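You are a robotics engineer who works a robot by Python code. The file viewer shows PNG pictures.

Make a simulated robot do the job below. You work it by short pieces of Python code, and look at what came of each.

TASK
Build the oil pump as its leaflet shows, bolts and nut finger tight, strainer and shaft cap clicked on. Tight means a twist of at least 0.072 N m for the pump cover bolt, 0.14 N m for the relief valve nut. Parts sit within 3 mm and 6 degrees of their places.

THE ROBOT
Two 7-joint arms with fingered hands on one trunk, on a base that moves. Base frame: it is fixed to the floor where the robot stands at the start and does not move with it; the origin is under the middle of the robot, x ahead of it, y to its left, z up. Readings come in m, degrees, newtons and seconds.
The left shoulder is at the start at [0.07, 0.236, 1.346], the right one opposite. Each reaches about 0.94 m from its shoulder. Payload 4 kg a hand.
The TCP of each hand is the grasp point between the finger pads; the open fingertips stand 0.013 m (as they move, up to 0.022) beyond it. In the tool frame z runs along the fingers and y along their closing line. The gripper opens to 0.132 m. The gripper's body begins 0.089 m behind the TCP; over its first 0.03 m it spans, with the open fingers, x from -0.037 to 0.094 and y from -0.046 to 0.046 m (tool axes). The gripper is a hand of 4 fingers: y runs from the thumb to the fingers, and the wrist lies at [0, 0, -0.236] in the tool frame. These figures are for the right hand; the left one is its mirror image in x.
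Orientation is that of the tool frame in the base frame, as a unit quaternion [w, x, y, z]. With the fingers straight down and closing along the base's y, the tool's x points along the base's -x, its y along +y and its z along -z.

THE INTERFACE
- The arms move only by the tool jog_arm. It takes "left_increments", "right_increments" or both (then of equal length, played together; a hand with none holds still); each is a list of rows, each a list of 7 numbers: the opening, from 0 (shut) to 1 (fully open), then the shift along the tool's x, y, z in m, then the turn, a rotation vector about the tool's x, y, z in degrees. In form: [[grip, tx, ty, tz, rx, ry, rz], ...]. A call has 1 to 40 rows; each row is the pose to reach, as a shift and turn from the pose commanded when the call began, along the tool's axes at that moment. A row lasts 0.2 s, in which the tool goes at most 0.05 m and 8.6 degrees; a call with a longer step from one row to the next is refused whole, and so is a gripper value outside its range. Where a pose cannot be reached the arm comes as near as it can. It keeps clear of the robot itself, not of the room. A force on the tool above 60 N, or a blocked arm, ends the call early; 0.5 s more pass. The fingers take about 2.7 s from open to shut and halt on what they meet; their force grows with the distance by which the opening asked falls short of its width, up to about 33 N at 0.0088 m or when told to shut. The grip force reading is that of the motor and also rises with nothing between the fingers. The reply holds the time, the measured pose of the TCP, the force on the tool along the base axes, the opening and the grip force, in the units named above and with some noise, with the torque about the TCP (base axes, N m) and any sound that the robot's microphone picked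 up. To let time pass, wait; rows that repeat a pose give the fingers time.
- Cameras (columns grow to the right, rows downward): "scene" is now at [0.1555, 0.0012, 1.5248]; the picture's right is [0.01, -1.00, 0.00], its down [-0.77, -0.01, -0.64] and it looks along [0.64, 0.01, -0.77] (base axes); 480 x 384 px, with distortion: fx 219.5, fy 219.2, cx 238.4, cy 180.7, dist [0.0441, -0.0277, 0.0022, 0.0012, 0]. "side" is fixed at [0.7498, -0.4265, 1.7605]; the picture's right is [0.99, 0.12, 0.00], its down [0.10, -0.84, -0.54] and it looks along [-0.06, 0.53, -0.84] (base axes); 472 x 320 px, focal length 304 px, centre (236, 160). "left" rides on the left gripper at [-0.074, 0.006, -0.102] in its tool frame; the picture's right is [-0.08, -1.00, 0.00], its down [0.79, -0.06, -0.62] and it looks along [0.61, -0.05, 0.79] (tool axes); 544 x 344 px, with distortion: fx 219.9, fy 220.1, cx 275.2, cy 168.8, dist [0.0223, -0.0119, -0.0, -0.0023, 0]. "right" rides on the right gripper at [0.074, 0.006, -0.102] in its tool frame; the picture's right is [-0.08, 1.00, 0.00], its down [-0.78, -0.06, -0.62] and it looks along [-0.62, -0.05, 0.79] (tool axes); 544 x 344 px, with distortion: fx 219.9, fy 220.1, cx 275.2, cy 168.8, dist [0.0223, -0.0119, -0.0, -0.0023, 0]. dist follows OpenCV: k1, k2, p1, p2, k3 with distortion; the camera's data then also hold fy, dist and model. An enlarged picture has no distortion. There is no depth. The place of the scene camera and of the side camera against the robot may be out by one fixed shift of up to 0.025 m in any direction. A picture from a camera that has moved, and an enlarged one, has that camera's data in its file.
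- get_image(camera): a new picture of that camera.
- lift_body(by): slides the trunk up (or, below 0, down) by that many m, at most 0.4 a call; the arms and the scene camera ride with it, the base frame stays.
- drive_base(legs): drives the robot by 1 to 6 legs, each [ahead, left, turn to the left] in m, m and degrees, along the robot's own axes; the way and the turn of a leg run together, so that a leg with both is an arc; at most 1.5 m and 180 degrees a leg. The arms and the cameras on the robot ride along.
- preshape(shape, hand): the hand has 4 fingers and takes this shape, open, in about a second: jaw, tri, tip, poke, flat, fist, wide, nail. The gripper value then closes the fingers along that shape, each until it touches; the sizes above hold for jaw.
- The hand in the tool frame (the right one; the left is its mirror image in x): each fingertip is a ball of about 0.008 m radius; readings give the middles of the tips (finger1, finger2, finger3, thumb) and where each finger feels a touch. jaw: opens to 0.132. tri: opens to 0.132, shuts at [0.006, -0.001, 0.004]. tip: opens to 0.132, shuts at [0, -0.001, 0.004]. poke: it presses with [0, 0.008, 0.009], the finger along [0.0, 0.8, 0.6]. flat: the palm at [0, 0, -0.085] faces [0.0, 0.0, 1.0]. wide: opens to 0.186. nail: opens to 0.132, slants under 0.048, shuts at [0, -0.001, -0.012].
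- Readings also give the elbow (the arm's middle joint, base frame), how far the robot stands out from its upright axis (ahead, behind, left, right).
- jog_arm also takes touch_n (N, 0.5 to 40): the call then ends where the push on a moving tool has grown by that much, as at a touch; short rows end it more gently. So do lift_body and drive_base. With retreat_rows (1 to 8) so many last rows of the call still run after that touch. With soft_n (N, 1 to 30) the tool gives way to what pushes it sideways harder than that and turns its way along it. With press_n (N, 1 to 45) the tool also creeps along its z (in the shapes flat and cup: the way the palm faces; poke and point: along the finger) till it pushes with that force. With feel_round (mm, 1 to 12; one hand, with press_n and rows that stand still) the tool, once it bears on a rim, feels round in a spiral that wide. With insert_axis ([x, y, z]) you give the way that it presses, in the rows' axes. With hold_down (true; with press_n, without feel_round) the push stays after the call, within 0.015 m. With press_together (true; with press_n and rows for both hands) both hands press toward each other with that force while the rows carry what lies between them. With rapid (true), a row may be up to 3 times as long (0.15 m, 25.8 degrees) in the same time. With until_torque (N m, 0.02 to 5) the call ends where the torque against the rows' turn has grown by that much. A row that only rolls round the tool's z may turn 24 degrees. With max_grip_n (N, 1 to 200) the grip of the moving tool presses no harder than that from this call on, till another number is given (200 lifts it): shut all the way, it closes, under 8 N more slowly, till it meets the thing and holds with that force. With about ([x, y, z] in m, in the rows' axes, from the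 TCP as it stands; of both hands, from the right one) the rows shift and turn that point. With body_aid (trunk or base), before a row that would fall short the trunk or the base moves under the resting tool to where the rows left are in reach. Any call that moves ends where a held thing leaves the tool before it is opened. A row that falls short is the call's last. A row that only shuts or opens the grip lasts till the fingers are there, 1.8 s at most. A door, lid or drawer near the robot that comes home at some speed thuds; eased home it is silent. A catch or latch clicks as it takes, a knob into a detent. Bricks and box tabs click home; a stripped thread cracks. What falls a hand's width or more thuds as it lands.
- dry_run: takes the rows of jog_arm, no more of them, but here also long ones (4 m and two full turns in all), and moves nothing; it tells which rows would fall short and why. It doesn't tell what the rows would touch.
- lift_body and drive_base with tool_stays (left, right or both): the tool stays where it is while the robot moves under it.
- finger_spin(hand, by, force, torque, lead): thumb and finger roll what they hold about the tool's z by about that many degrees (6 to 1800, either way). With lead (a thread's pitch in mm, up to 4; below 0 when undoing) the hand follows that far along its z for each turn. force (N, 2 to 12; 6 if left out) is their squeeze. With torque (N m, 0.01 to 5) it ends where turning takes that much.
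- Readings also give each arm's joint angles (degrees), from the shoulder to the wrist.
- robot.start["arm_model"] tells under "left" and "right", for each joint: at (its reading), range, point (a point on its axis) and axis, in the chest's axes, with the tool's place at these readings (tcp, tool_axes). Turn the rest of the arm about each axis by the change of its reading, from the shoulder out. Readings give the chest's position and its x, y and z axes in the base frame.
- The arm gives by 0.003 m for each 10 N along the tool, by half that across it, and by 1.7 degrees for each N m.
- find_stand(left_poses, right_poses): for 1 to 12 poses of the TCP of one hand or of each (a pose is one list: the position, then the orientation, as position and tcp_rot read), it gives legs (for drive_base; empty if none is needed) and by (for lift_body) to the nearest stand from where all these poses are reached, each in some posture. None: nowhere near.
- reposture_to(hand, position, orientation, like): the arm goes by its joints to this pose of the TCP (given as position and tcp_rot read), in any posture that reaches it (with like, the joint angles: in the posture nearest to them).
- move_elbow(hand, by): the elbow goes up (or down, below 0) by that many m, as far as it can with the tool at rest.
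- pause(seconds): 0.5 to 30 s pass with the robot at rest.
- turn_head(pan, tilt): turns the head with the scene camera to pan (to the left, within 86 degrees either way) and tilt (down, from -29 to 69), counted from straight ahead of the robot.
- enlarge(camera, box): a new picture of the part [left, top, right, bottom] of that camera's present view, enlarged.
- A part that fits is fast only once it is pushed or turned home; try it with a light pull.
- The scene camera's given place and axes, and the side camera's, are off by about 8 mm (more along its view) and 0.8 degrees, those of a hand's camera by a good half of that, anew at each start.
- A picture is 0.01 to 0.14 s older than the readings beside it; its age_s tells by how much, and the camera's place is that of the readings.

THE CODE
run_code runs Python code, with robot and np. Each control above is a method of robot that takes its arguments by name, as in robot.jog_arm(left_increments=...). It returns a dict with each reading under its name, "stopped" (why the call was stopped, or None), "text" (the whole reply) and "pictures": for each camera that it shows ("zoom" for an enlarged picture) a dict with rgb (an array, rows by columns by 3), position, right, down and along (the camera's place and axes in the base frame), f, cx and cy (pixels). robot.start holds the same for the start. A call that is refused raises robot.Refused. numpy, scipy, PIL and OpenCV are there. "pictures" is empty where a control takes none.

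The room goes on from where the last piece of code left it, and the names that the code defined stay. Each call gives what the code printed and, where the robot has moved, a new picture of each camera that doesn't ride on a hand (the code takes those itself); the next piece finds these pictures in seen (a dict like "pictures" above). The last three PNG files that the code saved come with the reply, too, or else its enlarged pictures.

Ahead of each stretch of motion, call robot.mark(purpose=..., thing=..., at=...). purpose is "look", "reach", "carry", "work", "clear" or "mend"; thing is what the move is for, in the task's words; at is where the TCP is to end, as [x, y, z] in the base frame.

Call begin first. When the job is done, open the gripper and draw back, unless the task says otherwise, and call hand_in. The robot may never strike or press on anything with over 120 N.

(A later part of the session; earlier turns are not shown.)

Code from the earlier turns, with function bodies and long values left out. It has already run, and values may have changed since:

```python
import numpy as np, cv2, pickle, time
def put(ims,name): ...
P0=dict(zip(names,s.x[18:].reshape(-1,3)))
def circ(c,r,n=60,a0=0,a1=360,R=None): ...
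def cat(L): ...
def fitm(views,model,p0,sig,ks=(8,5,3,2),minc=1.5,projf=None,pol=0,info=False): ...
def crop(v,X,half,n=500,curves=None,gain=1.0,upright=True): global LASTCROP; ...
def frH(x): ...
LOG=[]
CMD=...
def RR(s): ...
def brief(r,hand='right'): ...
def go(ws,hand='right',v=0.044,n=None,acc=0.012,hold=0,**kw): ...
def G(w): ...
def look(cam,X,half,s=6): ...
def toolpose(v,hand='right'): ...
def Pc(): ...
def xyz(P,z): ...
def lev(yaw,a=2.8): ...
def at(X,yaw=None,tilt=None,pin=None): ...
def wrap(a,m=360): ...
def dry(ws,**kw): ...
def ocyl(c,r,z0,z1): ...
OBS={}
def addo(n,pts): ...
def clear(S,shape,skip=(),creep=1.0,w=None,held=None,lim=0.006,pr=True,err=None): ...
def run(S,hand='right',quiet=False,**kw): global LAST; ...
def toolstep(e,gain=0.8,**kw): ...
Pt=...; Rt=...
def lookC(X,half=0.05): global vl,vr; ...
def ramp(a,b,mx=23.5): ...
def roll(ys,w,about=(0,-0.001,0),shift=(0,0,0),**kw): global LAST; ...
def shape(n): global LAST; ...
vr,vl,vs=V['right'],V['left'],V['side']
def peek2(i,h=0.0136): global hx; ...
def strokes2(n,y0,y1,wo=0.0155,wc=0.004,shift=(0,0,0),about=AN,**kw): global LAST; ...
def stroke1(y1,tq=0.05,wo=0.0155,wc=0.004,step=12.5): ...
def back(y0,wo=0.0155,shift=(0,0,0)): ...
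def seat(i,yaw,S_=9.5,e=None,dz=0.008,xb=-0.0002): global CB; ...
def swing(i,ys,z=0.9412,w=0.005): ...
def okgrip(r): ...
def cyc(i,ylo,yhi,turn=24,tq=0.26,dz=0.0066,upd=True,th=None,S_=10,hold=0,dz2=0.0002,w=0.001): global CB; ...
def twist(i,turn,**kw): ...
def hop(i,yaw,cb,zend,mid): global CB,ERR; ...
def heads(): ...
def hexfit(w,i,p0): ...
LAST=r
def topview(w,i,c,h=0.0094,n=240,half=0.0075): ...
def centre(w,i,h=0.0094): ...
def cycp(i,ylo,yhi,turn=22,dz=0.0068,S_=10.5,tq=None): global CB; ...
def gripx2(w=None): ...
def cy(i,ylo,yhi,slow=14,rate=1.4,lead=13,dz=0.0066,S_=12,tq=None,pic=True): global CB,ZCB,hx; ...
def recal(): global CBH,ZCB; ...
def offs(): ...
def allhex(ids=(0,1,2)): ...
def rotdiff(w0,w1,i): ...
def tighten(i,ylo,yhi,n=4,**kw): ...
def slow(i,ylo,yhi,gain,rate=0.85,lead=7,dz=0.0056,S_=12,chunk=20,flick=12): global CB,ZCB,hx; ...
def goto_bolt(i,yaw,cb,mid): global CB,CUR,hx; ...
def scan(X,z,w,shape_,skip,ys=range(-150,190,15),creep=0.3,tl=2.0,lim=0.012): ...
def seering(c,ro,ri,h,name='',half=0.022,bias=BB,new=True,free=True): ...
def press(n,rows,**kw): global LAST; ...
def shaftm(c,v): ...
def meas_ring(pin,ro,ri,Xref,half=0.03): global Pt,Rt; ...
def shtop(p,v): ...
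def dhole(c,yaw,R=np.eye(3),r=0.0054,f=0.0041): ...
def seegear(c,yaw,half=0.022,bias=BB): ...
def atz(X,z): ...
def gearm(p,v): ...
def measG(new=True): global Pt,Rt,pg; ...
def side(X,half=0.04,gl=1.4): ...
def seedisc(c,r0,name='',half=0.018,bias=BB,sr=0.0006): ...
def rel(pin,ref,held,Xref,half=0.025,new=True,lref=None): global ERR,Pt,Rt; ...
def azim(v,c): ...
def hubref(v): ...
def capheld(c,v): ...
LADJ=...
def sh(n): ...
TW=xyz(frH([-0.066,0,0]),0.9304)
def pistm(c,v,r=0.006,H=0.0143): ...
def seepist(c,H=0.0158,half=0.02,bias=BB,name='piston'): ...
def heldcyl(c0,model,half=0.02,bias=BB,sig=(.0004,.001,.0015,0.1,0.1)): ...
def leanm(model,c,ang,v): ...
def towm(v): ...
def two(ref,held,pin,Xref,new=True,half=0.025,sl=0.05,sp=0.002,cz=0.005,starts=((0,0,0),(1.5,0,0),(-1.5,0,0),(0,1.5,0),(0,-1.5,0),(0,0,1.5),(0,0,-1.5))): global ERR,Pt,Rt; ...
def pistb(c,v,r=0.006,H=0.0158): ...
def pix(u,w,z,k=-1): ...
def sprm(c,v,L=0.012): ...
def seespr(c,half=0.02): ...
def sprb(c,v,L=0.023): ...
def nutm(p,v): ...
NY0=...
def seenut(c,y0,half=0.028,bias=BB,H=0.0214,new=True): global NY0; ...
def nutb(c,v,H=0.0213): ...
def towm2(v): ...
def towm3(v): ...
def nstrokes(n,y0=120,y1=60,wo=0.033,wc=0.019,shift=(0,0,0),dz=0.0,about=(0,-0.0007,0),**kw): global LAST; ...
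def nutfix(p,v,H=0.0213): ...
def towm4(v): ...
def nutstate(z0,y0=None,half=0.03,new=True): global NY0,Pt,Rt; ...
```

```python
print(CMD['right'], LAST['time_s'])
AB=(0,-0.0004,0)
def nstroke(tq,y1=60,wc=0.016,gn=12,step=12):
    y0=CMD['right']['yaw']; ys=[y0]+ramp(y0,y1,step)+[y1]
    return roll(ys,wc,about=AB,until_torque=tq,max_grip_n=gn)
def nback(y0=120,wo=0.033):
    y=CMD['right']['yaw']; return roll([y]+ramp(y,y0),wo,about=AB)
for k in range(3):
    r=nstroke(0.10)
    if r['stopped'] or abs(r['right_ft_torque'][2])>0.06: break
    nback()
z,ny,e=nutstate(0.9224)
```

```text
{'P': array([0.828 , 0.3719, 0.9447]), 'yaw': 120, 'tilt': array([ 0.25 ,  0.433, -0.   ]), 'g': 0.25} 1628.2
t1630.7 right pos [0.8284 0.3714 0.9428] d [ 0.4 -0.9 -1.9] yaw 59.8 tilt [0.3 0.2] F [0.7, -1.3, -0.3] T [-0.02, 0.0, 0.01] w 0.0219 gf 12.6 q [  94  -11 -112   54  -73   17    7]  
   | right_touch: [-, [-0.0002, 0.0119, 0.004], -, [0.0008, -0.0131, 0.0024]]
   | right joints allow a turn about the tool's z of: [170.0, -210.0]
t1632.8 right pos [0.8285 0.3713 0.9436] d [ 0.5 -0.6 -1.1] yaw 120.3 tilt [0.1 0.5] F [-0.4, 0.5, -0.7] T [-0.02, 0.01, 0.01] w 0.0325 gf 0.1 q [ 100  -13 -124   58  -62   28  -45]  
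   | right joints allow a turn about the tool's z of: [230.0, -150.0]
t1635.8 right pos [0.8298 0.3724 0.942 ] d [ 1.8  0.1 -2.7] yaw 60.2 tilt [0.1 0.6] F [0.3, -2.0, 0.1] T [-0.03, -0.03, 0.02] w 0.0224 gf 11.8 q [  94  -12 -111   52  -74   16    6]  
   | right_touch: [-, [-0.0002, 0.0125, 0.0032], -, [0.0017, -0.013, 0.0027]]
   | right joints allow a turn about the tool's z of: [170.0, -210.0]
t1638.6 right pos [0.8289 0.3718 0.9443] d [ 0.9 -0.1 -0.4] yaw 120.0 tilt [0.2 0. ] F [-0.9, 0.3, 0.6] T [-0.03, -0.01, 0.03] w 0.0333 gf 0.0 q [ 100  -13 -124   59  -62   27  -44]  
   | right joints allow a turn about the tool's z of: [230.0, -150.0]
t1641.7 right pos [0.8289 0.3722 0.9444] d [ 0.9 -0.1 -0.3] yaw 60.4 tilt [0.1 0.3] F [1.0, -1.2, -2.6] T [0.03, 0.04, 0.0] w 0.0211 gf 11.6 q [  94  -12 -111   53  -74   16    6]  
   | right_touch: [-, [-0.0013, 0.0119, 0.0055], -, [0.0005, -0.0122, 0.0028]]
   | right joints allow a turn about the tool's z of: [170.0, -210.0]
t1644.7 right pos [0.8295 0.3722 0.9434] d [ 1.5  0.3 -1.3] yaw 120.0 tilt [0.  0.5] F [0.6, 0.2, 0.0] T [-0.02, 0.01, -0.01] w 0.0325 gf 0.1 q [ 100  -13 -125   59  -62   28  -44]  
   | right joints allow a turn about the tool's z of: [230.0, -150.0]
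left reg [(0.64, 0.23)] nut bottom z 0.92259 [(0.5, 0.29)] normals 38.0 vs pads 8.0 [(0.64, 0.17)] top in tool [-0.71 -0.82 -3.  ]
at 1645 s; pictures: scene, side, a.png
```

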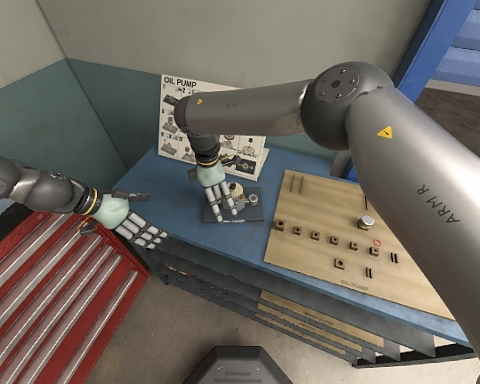

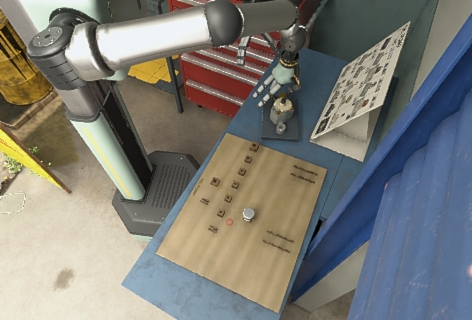

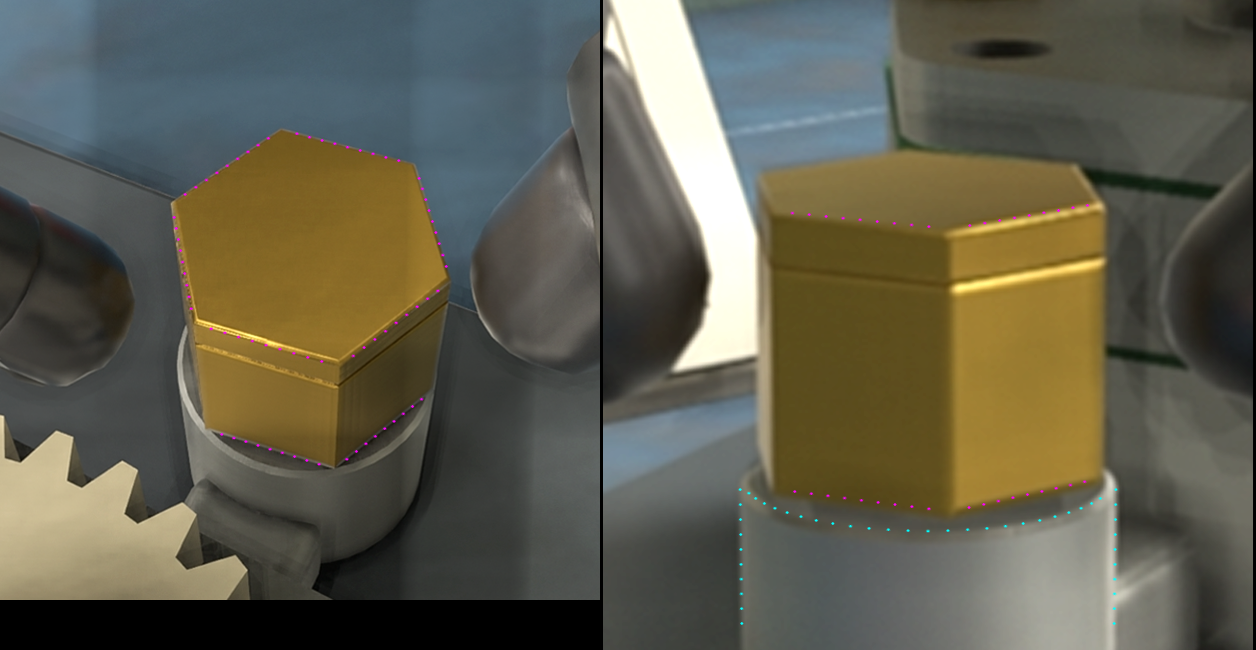

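```python
for k in range(4):
    r=nstroke(0.10)
    if r['stopped'] or abs(r['right_ft_torque'][2])>0.06: break
    nback()
z,ny,e=nutstate(0.9216)
```

```text
t1647.2 right pos [0.8295 0.3726 0.9429] d [ 1.5  0.3 -1.8] yaw 59.8 tilt [0.1 0.2] F [-2.9, -0.2, -1.3] T [0.03, 0.05, 0.0] w 0.0217 gf 11.7 q [  94  -11 -111   53  -74   16    6]  
   | right_touch: [-, [-0.0015, 0.0124, 0.0056], -, [0.0006, -0.0118, 0.0029]]
   | right joints allow a turn about the tool's z of: [170.0, -210.0]
t1649.3 right pos [0.8296 0.3734 0.9441] d [ 1.6  1.5 -0.6] yaw 120.0 tilt [0.  0.5] F [-0.4, 0.1, -0.6] T [0.04, -0.02, 0.0] w 0.0334 gf 0.0 q [ 100  -14 -125   58  -62   28  -44]  
   | right joints allow a turn about the tool's z of: [230.0, -150.0]
t1651.8 right pos [0.8298 0.3734 0.9436] d [ 1.8  1.1 -1.1] yaw 59.7 tilt [0.1 0.2] F [-1.6, 0.0, -0.5] T [-0.02, 0.01, 0.03] w 0.0214 gf 11.7 q [  94  -12 -111   52  -74   16    6]  
   | right_touch: [-, [-0.0009, 0.0121, 0.0045], -, [0.0011, -0.0133, 0.0028]]
   | right joints allow a turn about the tool's z of: [170.0, -210.0]
t1653.9 right pos [0.8289 0.3726 0.9434] d [ 0.9  0.7 -1.3] yaw 120.2 tilt [-0.   0.2] F [0.0, -0.4, -0.1] T [-0.02, -0.02, 0.02] w 0.0329 gf 0.0 q [ 100  -13 -124   59  -62   27  -45]  
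   | right joints allow a turn about the tool's z of: [230.0, -150.0]
t1656.3 right pos [0.8297 0.3708 0.9434] d [ 1.7 -1.5 -1.3] yaw 59.7 tilt [0.2 0.4] F [-1.0, -1.0, 0.5] T [0.03, 0.01, 0.01] w 0.0215 gf 12.1 q [  93  -12 -111   52  -74   16    6]  
   | right_touch: [-, [-0.0012, 0.012, 0.0051], -, [0.0015, -0.0123, 0.0037]]
   | right joints allow a turn about the tool's z of: [170.0, -210.0]
t1658.4 right pos [0.829  0.3716 0.9435] d [ 1.  -0.3 -1.2] yaw 120.3 tilt [0.1 0.5] F [0.4, -0.4, 0.5] T [-0.01, -0.02, 0.0] w 0.0325 gf 0.1 q [ 100  -13 -124   58  -62   28  -45]  
   | right joints allow a turn about the tool's z of: [230.0, -150.0]
t1661.2 right pos [0.8292 0.3708 0.9437] d [ 1.2 -1.5 -1. ] yaw 62.0 tilt [-0.   0.7] F [-0.4, 0.5, 0.2] T [0.03, -0.01, 0.09] w 0.0205 gf 12.1 q [  94  -12 -112   52  -74   17    4] STOP: stopped in row 7 (right hand): the torque grew by the amount asked; the commanded pose is now the measured one
   | right_touch: [-, [-0.0006, 0.0117, 0.0053], -, [0.0005, -0.0129, 0.0036]]
   | right joints allow a turn about the tool's z of: [170.0, -200.0]
   | stopped in row 7 (right hand): the torque grew by the amount asked; the commanded pose is now the measured one
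left reg [(0.73, 0.25)] nut bottom z 0.92057 [(0.28, 0.38)] normals 40.9 vs pads 8.9 [(0.57, 0.16)] top in tool [-0.05 -0.13 -2.32]
at 1661 s; pictures: scene, side, a.png
```

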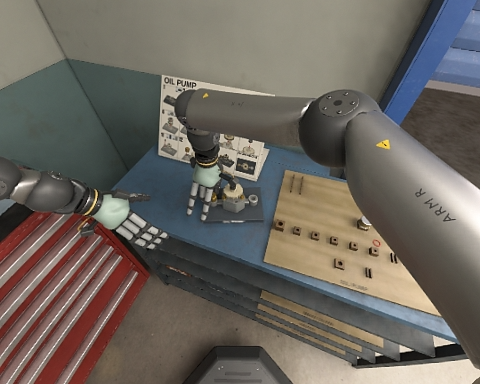

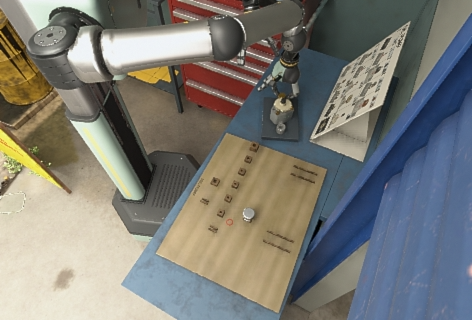

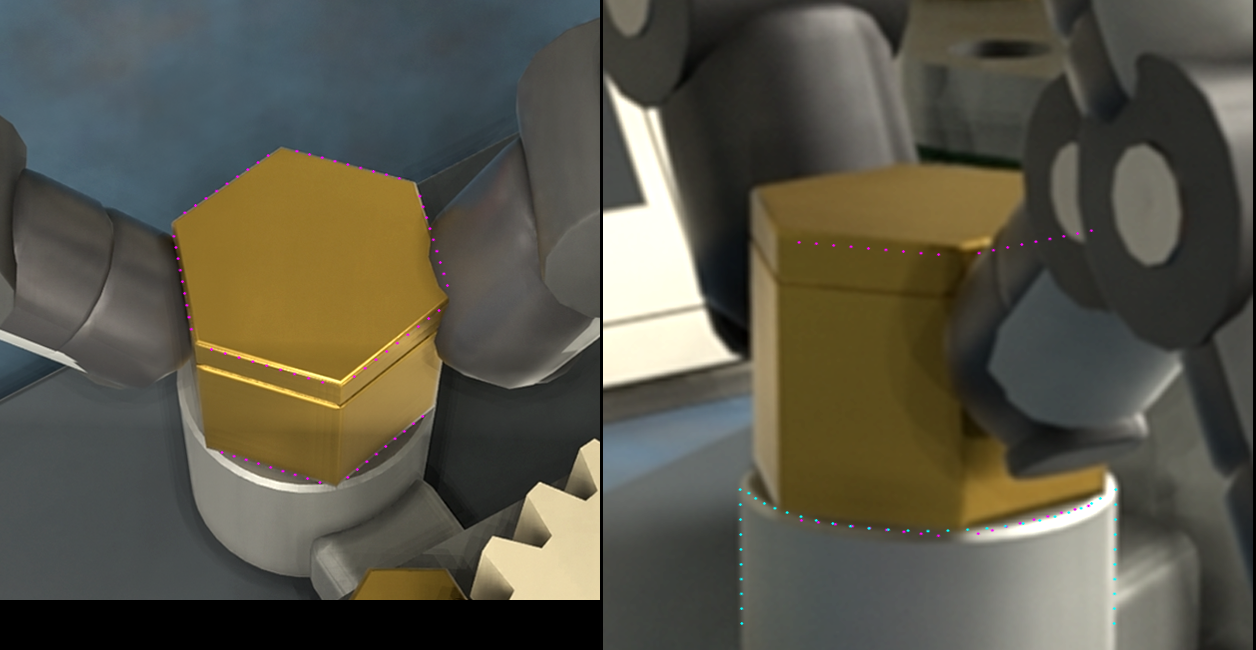

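```python
CMD['right']['tilt']=np.array([0.1,0.45,0]); print(CMD['right'])
y=CMD['right']['yaw']
r=roll([y]+ramp(y,122),0.033,about=AB,shift=(0,0.0005,0))
z,ny,e=nutstate(0.9213,y0=41)
o=clear([dict(CMD['right'],g=G(0.021))],'tip',skip=('gask2','midplate','tower','sprP'),creep=1.0,lim=0.015,w=0.021)
```

```text
{'P': array([0.828 , 0.3723, 0.9447]), 'yaw': 62.00775181656232, 'tilt': array([0.1 , 0.45, 0.  ]), 'g': 0.12121212121212122}
t1663.3 right pos [0.8296 0.3722 0.9434] d [ 1.6 -0.2 -1.3] yaw 121.8 tilt [0.1 0.4] F [-1.2, -0.3, 0.0] T [-0.02, -0.01, 0.03] w 0.0331 gf 0.0 q [ 101  -14 -126   59  -61   28  -45]  
   | right joints allow a turn about the tool's z of: [230.0, -140.0]
left reg [(0.77, 0.27)] nut bottom z 0.92164 [(0.44, 0.26)] normals 40.8 vs pads 8.8 [(0.51, 0.2)] top in tool [-1.08 -0.49  0.47]
clearance: covr/finger 7.1 @0.2, bB/finger 7.6 @0.2, gearP/idle 8.5 @0.2, covr/idle 10.0 @0.2, gask1/finger 15.0 @0.2 | rows 1
at 1663 s; pictures: scene, side, a.png
```

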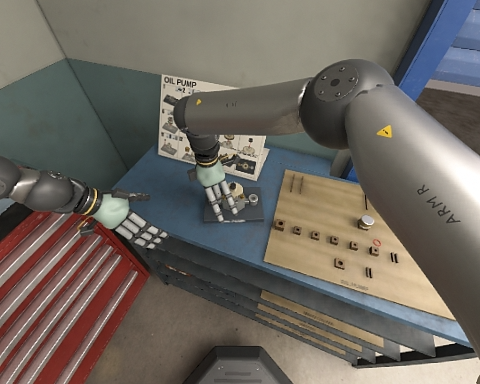

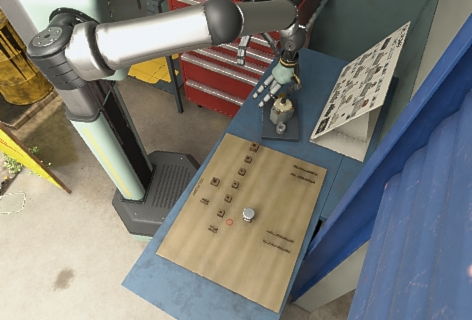

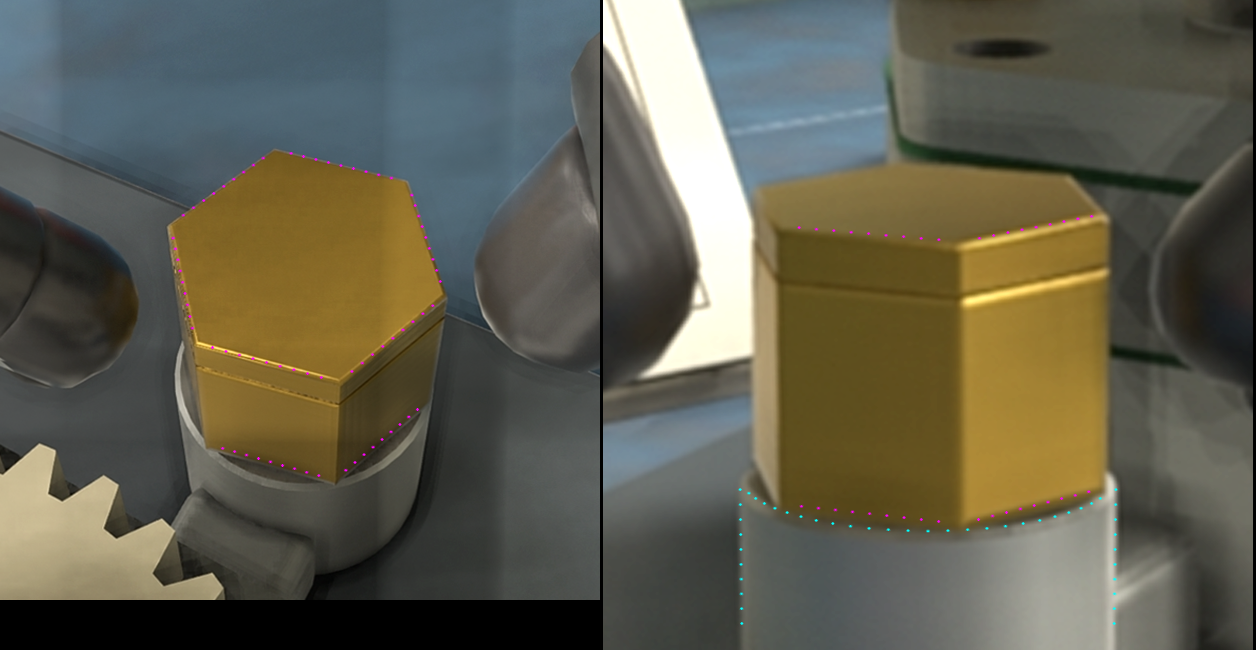

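```python
y0=CMD['right']['yaw']; ys=[y0]+list(np.arange(y0-4,61,-4.0))
r=roll(ys,0.012,about=AB,until_torque=0.22,max_grip_n=20)
r2=robot.pause(seconds=0.5); LAST=r2; brief(r2)
z,ny,e=nutstate(0.9212,y0=(CMD['right']['yaw']-30+12)%60)
```

```text
t1665.3 right pos [0.8289 0.372  0.9429] d [ 0.9 -0.4 -1.8] yaw 114.2 tilt [-0.1  0.9] F [0.8, -0.9, 0.2] T [0.03, 0.01, 0.14] w 0.0209 gf 20.3 q [ 100  -14 -124   57  -63   28  -40] STOP: stopped in row 4 (right hand): the torque grew by the amount asked; the commanded pose is now the measured one
   | right_touch: [-, [-0.0016, 0.0129, 0.0049], -, [0.0009, -0.0127, 0.0036]]
   | right joints allow a turn about the tool's z of: [230.0, -150.0]
   | stopped in row 4 (right hand): the torque grew by the amount asked; the commanded pose is now the measured one
t1665.9 right pos [0.8289 0.372  0.9429] d [ 0.9 -0.4 -1.8] yaw 114.2 tilt [-0.1  0.9] F [1.5, -0.4, -0.5] T [0.0, 0.01, 0.1] w 0.0209 gf 20.1 q [ 100  -14 -124   57  -63   28  -40]  
   | left_mean force: [0.22, 0.0, -0.14]
   | right_mean force: [0.7, -0.48, 0.22]
   | right_touch: [-, [-0.0009, 0.0127, 0.0051], -, [0.0011, -0.0132, 0.0027]]
left reg [(0.77, 0.19)] nut bottom z 0.92159 [(0.5, 0.32)] normals 35.3 vs pads 11.1 [(0.49, 0.3)] top in tool [-0.67 -0.47 -1.05]
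at 1666 s; pictures: scene, side, a.png
```

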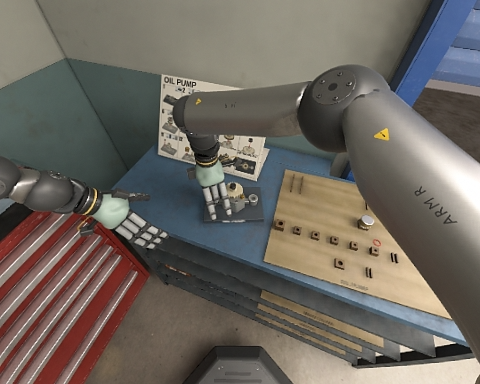

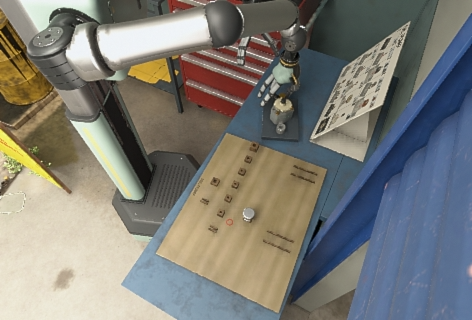

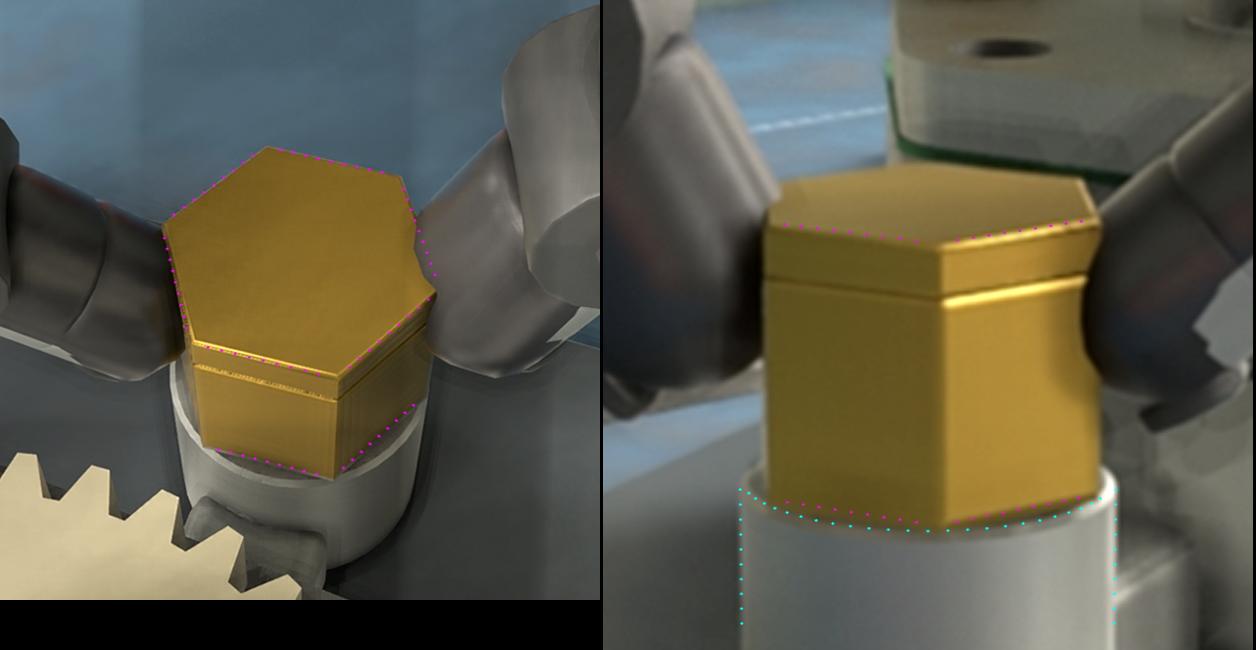

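```python
y0=CMD['right']['yaw']; ys=list(np.arange(y0-1.5,y0-26,-1.5))
r=roll(ys,0.012,about=AB,until_torque=0.16,max_grip_n=20)
z,ny,e=nutstate(0.9212,y0=(CMD['right']['yaw']-30+12)%60)
```

```text
t1668.6 right pos [0.8291 0.3719 0.9429] d [ 1.1 -0.6 -1.8] yaw 105.3 tilt [-0.1  0.8] F [-1.9, 0.8, -0.1] T [-0.01, 0.03, 0.26] w 0.0209 gf 19.7 q [  99  -13 -122   56  -65   26  -32] STOP: stopped in row 8 (right hand): the torque grew by the amount asked; the commanded pose is now the measured one
   | right_touch: [-, [-0.0002, 0.0131, 0.0048], -, [0.0021, -0.0129, 0.0022]]
   | right joints allow a turn about the tool's z of: [220.0, -160.0]
   | stopped in row 8 (right hand): the torque grew by the amount asked; the commanded pose is now the measured one
left reg [(0.8, 0.28)] nut bottom z 0.92144 [(0.5, 0.44)] normals 28.3 vs pads 13.0 [(0.5, 0.28)] top in tool [-0.05 -0.25 -2.05]
at 1669 s; pictures: scene, side, a.png
```

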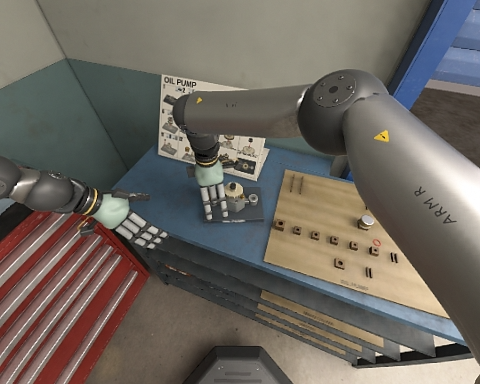

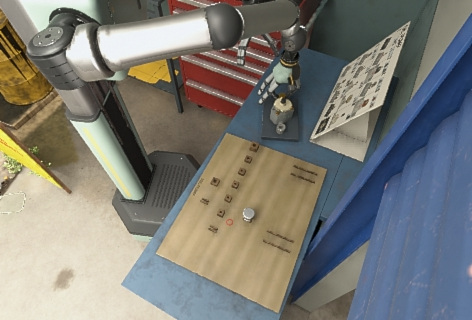

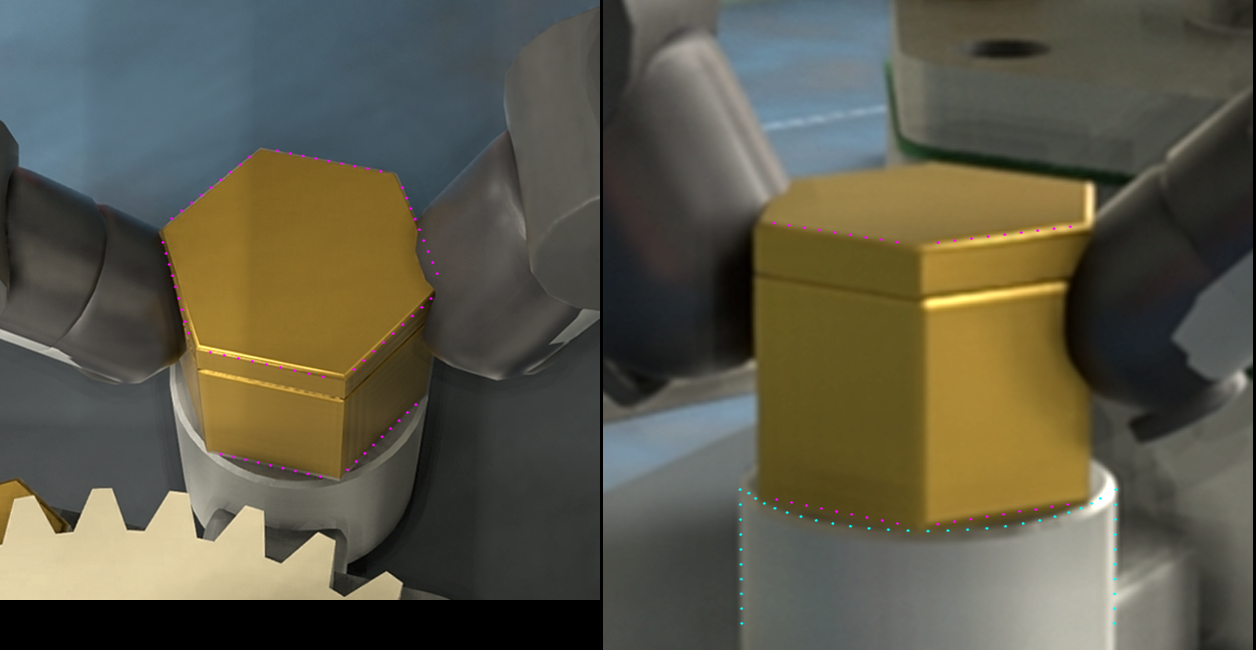

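```python
robot.mark(purpose='clear',thing='relief valve nut',at=[0.829,0.372,0.985])
s=CMD['right']
S=[dict(s,g=G(0.035))]+[dict(s,g=G(0.036),P=s['P']+[0,0,d],yaw=s['yaw']+dy) for d,dy in ((0.005,0),(0.018,-3),(0.034,-9),(0.046,-13))]
o=clear(S,'tip',skip=('gask2','midplate','tower','sprP'),creep=1.0,lim=0.015)
r=run(S)
z,ny,e=nutstate(0.9212,y0=28)
OBS.pop('sprP'); addo('nutP',ocyl(TW,0.014,0.921,0.943))
OR=xyz(P0['oring'],0.8895); BO=xyz(frH([0.064,0,0]),0.923); print(BO)
scan(OR,0.8855,0.026,'nail',('oring','gask2','midplate'),creep=0.5,tl=2.5,ys=range(-150,190,15))
scan(BO,0.922,0.02,'nail',('boss','gask2','midplate'),creep=0.8,tl=1,ys=range(-135,180,15),lim=0.02)
```

```text
clearance: all over 15 mm | rows 5
t1670.9 right pos [0.8297 0.3739 0.9885] d [ 1.7  1.4 -2.2] yaw 91.8 tilt [0.1 0.7] F [-0.3, -0.1, 0.5] T [-0.02, 0.0, 0.01] w 0.0369 gf 0.0 q [ 102  -12 -117   57  -71   26  -21]  
   | right joints allow a turn about the tool's z of: [200.0, -180.0]
left reg [(0.86, 0.18)] nut bottom z 0.92084 [(0.39, 0.4)] normals 29.6 vs pads 27.4 [(0.64, 0.3)] top in tool [ 0.03 -1.12 44.41]
[0.835  0.2433 0.923 ]
-150:blk_b3/thumb -9 | -135:blk_b3/thumb -11 | -120:blk_b3/thumb -11 | -105:blk_b3/thumb -8 | -90:str/idle -9 | -75:str/finger -11 | -60:str/finger -11 | -45:str/idle -8 | -30:str/idle -0 | -15:blk_b2/idle -2 | 0:blk_b2/idle -7 | 15:blk_b2/idle -1 | 30:blk_b3/finger -8 | 45:blk_b3/finger -9 | 60:blk_b3/finger -9 | 75:srail1/idle -7 | 90:str/thumb -9 | 105:str/thumb -11 | 120:str/thumb -11 | 135:str/thumb -6 | 150:srail0/finger 4 | 165:ok | 180:blk_b2/thumb 3
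-135:covr/thumb -7 | -120:covr/thumb 3 | -105:covr/thumb 11 | -90:house/thumb 15 | -75:house/finger 14 | -60:bA/idle 3 | -45:covr/idle -11 | -30:gearP/idle -11 | -15:gearP/finger -12 | 0:gearP/finger -12 | 15:gearP/idle -12 | 30:gearP/idle -11 | 45:covr/idle -11 | 60:covr/idle 0 | 75:covr/finger 12 | 90:house/finger 15 | 105:house/thumb 15 | 120:blk_shaft/idle 9 | 135:covr/thumb 6 | 150:gearP/thumb -8 | 165:covr/thumb -10
at 1671 s; pictures: scene, side, a.png
```

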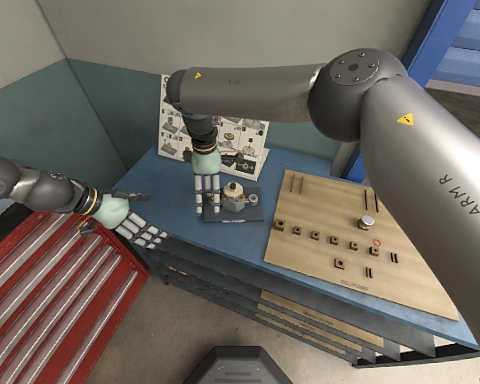

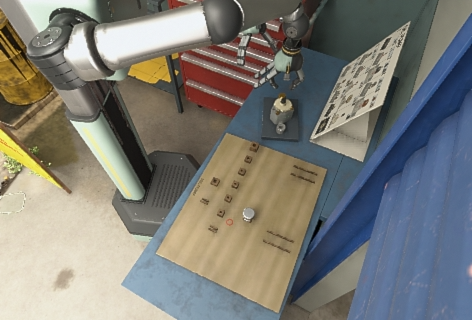

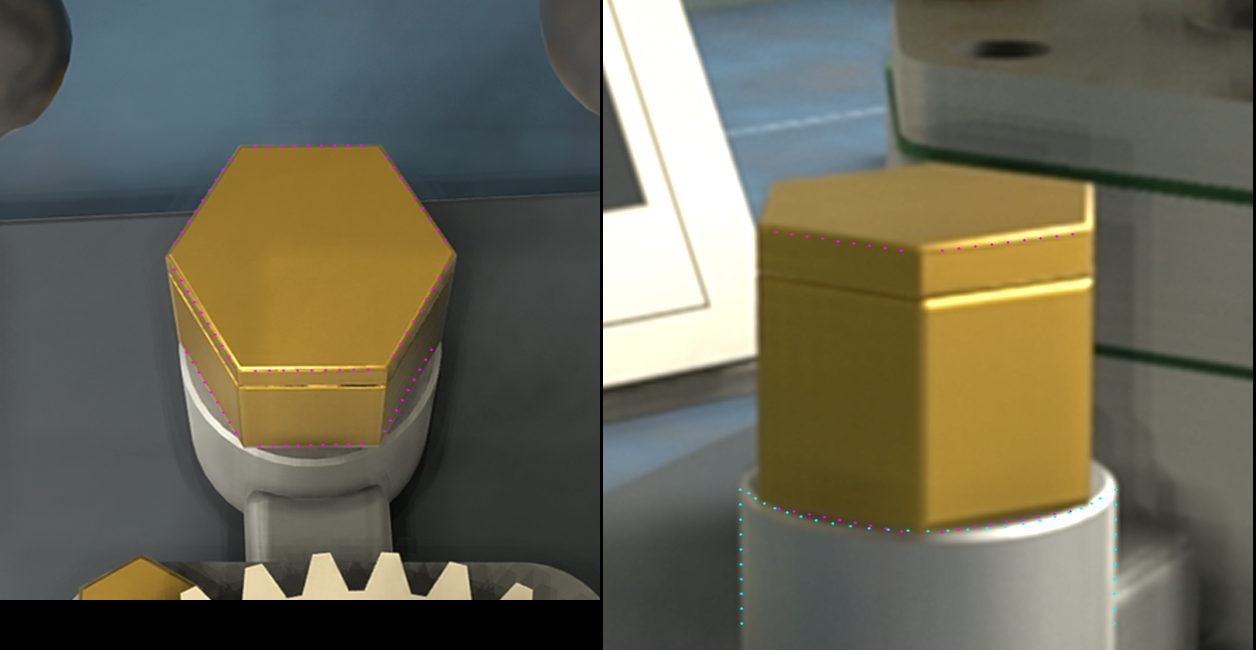

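```python
v1=look('side',[OR],0.03)
q=max((fitm([v1],lambda p,v:cat([circ([p[0],p[1],0.8883],p[2],40),circ([p[0],p[1],0.8883],p[3],30)]),[OR[0]+dx,OR[1]+dy,0.0105,0.0085],(.003,.003,.0006,.0006),(10,6,4,3,2)) for dx,dy in ((0,0),(.002,0),(-.002,0),(0,.002),(0,-.002))),key=lambda x:x[1][0][0]); print(q)
OR=np.array([q[0][0],q[0][1],0.8883])
o=clear([dict(CMD['right'],g=1.0)],'nail',skip=('gask2','midplate'),creep=0.5,lim=0.03)
if min([d for (k,n),(d,i) in o.items()]+[1])>0.008:
    robot.mark(purpose='reach',thing='O-ring',at=[float(OR[0]),float(OR[1]),0.886])
    shape('nail'); ERR=np.array([0.001,0.001,-0.002]); OPIN=np.array([0,-0.0007,-0.0035])
    Pe=at(OR+[0,0,0.014],165,lev(165,2),OPIN)
    ws=[dict(P=xyz(Pc(),1.035)+[-0.02,-0.01,0],b=0.04,g=G(0.10),yaw=95),dict(P=[0.735,0.10,1.02],yaw=135,b=0.08,g=G(0.05)),dict(P=xyz(Pe,0.955),yaw=163,b=0.03,tilt=lev(165,2),g=G(0.028)),dict(P=Pe,yaw=165,g=G(0.025))]
    S=dry(ws); o=clear(S,'nail',skip=('gask2','midplate'),creep=0.5,lim=0.015)
    if min([d for (k,n),(d,i) in o.items() if k not in('oring',)]+[1])>0.006:
        r=run(S); X,e,p=seering(OR,0.0105,0.0085,0.002,'O-ring')
```

```text
(array([ 0.7011, -0.1124,  0.0105,  0.0077]), [(0.63, 0.2)])
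clearance: all over 30 mm | rows 1
17 every row is in reach
clearance: oring/thumb 13.4 @17.0, oring/finger 14.9 @17.0 | rows 17
t1676.4 right pos [ 0.6978 -0.1137  0.8994] d [-2.1  0.5 -1.4] yaw 164.4 tilt [-1.9  0.8] F [0.5, 0.2, -0.4] T [0.02, -0.02, 0.01] w 0.0252 gf 0.0 q [ 104   65 -126  107  -68   -2 -124]  
   | right joints allow a turn about the tool's z of: [300.0, -50.0]
O-ring [ 0.7023 -0.1108  0.8883] r [9.68 7.35] [(0.65, 0.12)] in tool [ 3.41 -3.58  9.46]
at 1676 s; pictures: scene, side, a.png
```

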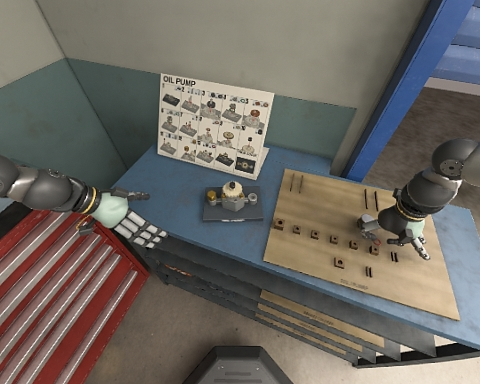

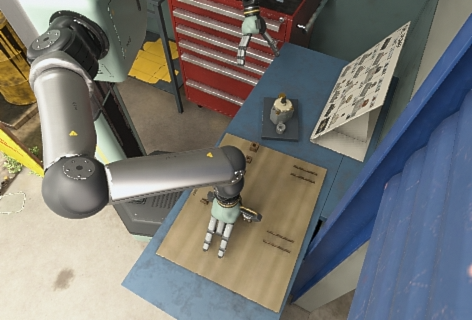

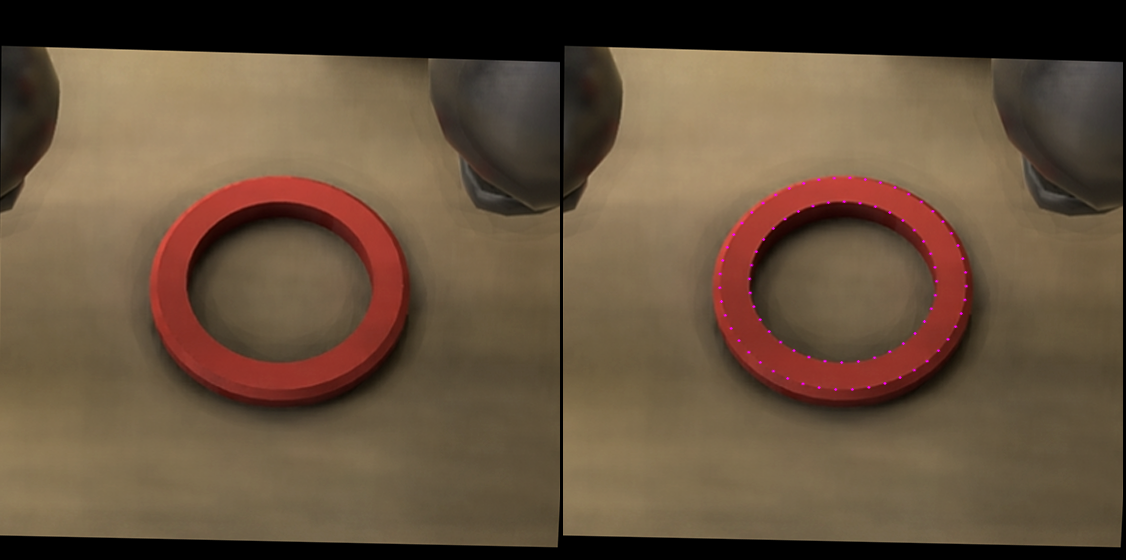

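```python
for h,c,r_ in LOG[-90:]:
    if h=='right' and c['P'][2]<0.892: print(r_['time_s'],np.round(c['P'],4),c['yaw'],np.round(c['tilt'],1),r_['right_grip_width'],r_['right_grip_force'],r_['right_ft_force'],r_.get('right_touch'))
X,e,p=seering(xyz(X,0.8893),0.0096,0.0073,0.002,'O-ring',new=False)
tl=lev(165,1.2); s=CMD['right']; d=RR(s)@(e-np.array([0,-0.0006,-0.0012]))*[0.9,0.9,1]
r=go(dict(P=s['P']+d,tilt=tl,g=G(0.024)),acc=0.002,v=0.005)
X,e,p=seering(X,0.0096,0.0073,0.002,'O-ring'); print(np.array(LAST['right_fingertips'])*1000)
```

```text
1470.0 [0.8185 0.141  0.887 ] 170.0 [-1.8  0.3  0. ] 0.0268 0.1 [-0.9, -0.1, -0.2] None
1471.2 [0.8185 0.141  0.887 ] 170.0 [-1.8  0.3  0. ] 0.0263 0.0 [0.3, -0.3, 1.8] [None, None, None, [-0.0004, -0.0222, -0.0022]]
1473.1 [0.8185 0.141  0.887 ] 170.0 [-1.8  0.3  0. ] 0.0137 4.9 [-1.2, 0.0, 3.8] [[0.0232, 0.094, 0.002], [0.0, 0.008, -0.0029], [-0.0222, 0.093, 0.0024], [-0.0022, -0.0145, -0.0039]]
1506.6 [0.7751 0.1402 0.8867] 172.0 [-3.2  0.4  0. ] 0.0236 0.0 [0.7, -0.3, -0.5] None
1507.0 [0.7758 0.1397 0.8867] 172.0 [-3.2  0.4  0. ] 0.0236 0.0 [-0.6, 0.0, -0.3] None
1508.3 [0.7758 0.1397 0.8867] 172.0 [-3.2  0.4  0. ] 0.015 2.5 [-0.6, -0.4, 0.3] [None, [-0.0014, 0.0082, -0.011], None, [-0.0008, -0.0099, -0.0121]]
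O-ring [ 0.7029 -0.111   0.8893] r [9.59 7.29] [(0.68, 0.11)] in tool [ 4.   -3.5   8.46]
t1677.7 right pos [ 0.7002 -0.1129  0.8903] d [-3.8 -0.  -0.8] yaw 164.7 tilt [-1.4  0.7] F [0.0, 0.7, 0.0] T [-0.01, -0.02, 0.05] w 0.0242 gf 0.2 q [ 101   65 -124  106  -67   -3 -125]  
   | right joints allow a turn about the tool's z of: [300.0, -50.0]
O-ring [ 0.702  -0.112   0.8893] r [9.62 7.3 ] [(0.67, 0.17)] in tool [ 1.32 -0.51 -0.51]
[[ 23.3 103.7 -12. ]
 [  0.4  20.4 -11. ]
 [-22.8 101.8 -10.8]
 [  0.2 -21.9 -12.2]]
at 1678 s; pictures: scene, side, a.png
```

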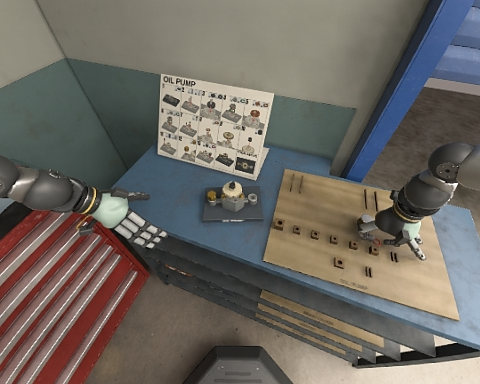

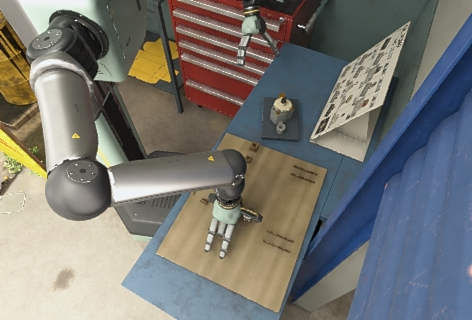

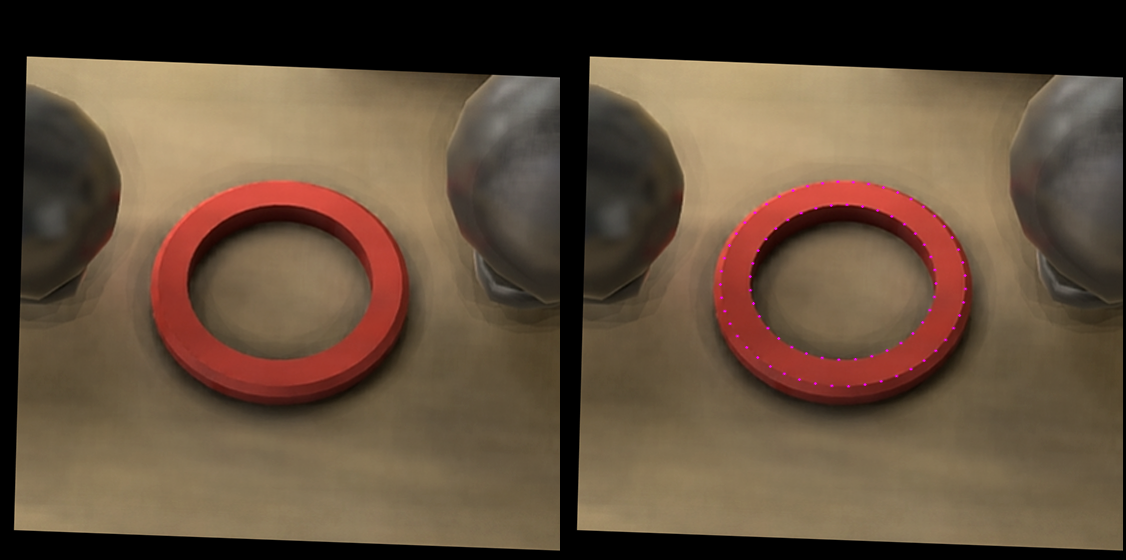

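```python
r=toolstep(np.array([0.0012,0,0.002]),gain=1.0)
r=press(3,[0.024]*4)
X,e,p=seering(X,0.0096,0.0073,0.002,'O-ring'); print('at -4.5:',(atz(X,X[2]+(e[2]+0.0045))-Pt)@Rt*1000)
```

```text
t1679.7 right pos [ 0.7028 -0.1129  0.8859] d [-2.3  0.3 -1.1] yaw 164.7 tilt [-1.4  0.5] F [-0.3, 0.3, 1.7] T [0.03, 0.0, 0.03] w 0.0242 gf 0.0 q [ 100   64 -124  105  -66   -3 -126]  
   | left_mean force: [0.06, -0.28, 0.29]
   | right_mean force: [-0.33, 0.28, 0.41]
   | right_touch: [-, -, -, [0.0007, -0.0218, -0.0032]]
   | right joints allow a turn about the tool's z of: [300.0, -50.0]
O-ring [ 0.7022 -0.112   0.8893] r [9.71 7.39] [(0.76, 0.13)] in tool [-1.    0.17 -4.9 ]
at -4.5: [-1.2763  0.1495 -4.5001]
at 1680 s; pictures: scene, side, a.png
```

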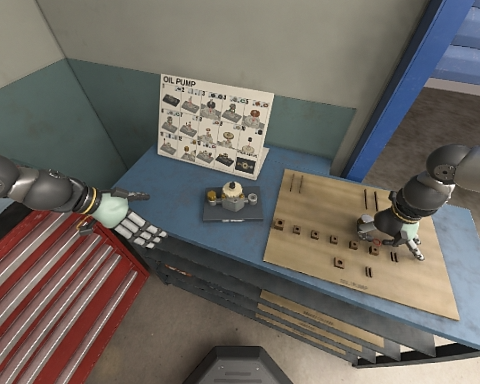

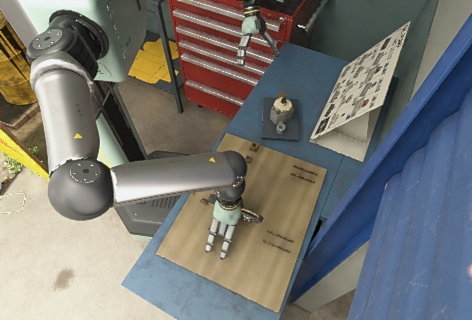

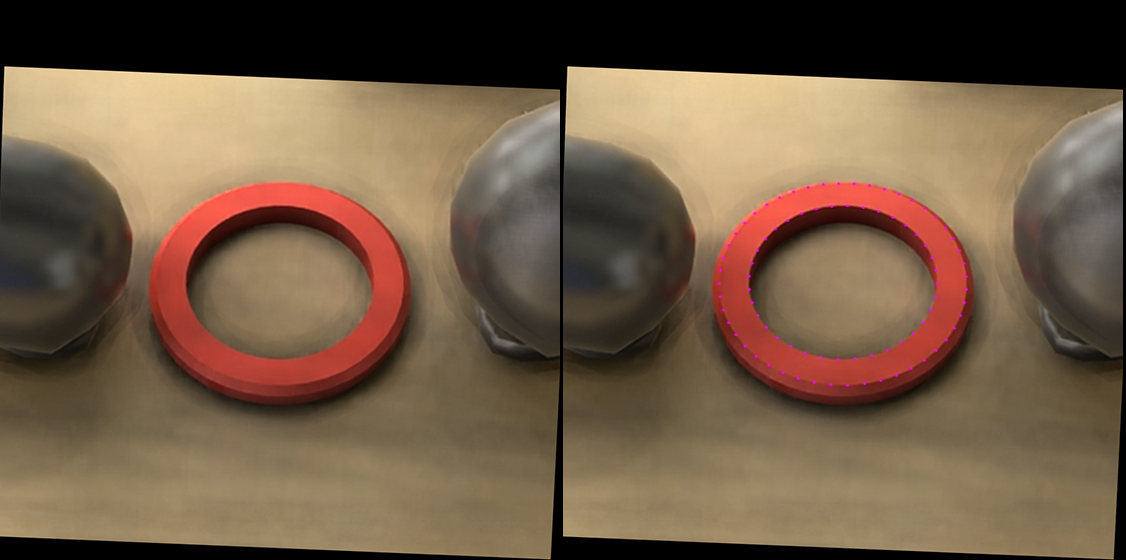

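```python
z0=LAST['right_position'][2]; s=CMD['right']
r=robot.jog_arm(right_increments=[[G(0.024),-0.0007,0.0003,0,0,0,0],[0.,-0.0007,0.0003,0,0,0,0]],press_n=3,max_grip_n=5); LAST=r
CMD['right']['P']=s['P']+RR(s)@np.array([-0.0007,0.0003,0])+[0,0,r['right_position'][2]-z0]; CMD['right']['g']=0.; LOG.append(('right',dict(CMD['right']),r)); brief(r)
X,e,p=seering(X,0.0096,0.0073,0.002,'O-ring'); print(np.array(LAST['right_fingertips'])*1000)
```

```text
t1681.4 right pos [ 0.7009 -0.113   0.8851] d [-3.5  0.3 -1.1] yaw 164.7 tilt [-1.8  0.5] F [-0.2, -0.6, 4.5] T [-0.23, 0.07, 0.0] w 0.0121 gf 4.6 q [ 100   64 -124  105  -66   -3 -125]  
   | right_touch: [[0.0228, 0.0944, 0.0009], [0.0001, 0.0073, -0.0041], [-0.0227, 0.0957, 0.0009], [0.0018, -0.0124, -0.0032]]
   | right joints allow a turn about the tool's z of: [300.0, -50.0]
O-ring [ 0.7024 -0.1099  0.8893] r [7.37 7.37] [(0.55, 0.31)] in tool [ 0.4  -2.46 -5.78]
[[ 23.1  94.6  -5.6]
 [ -0.9  12.9 -10.2]
 [-22.2  95.3  -6.4]
 [  0.1 -17.7 -12. ]]
at 1681 s; pictures: scene, side, a.png
```

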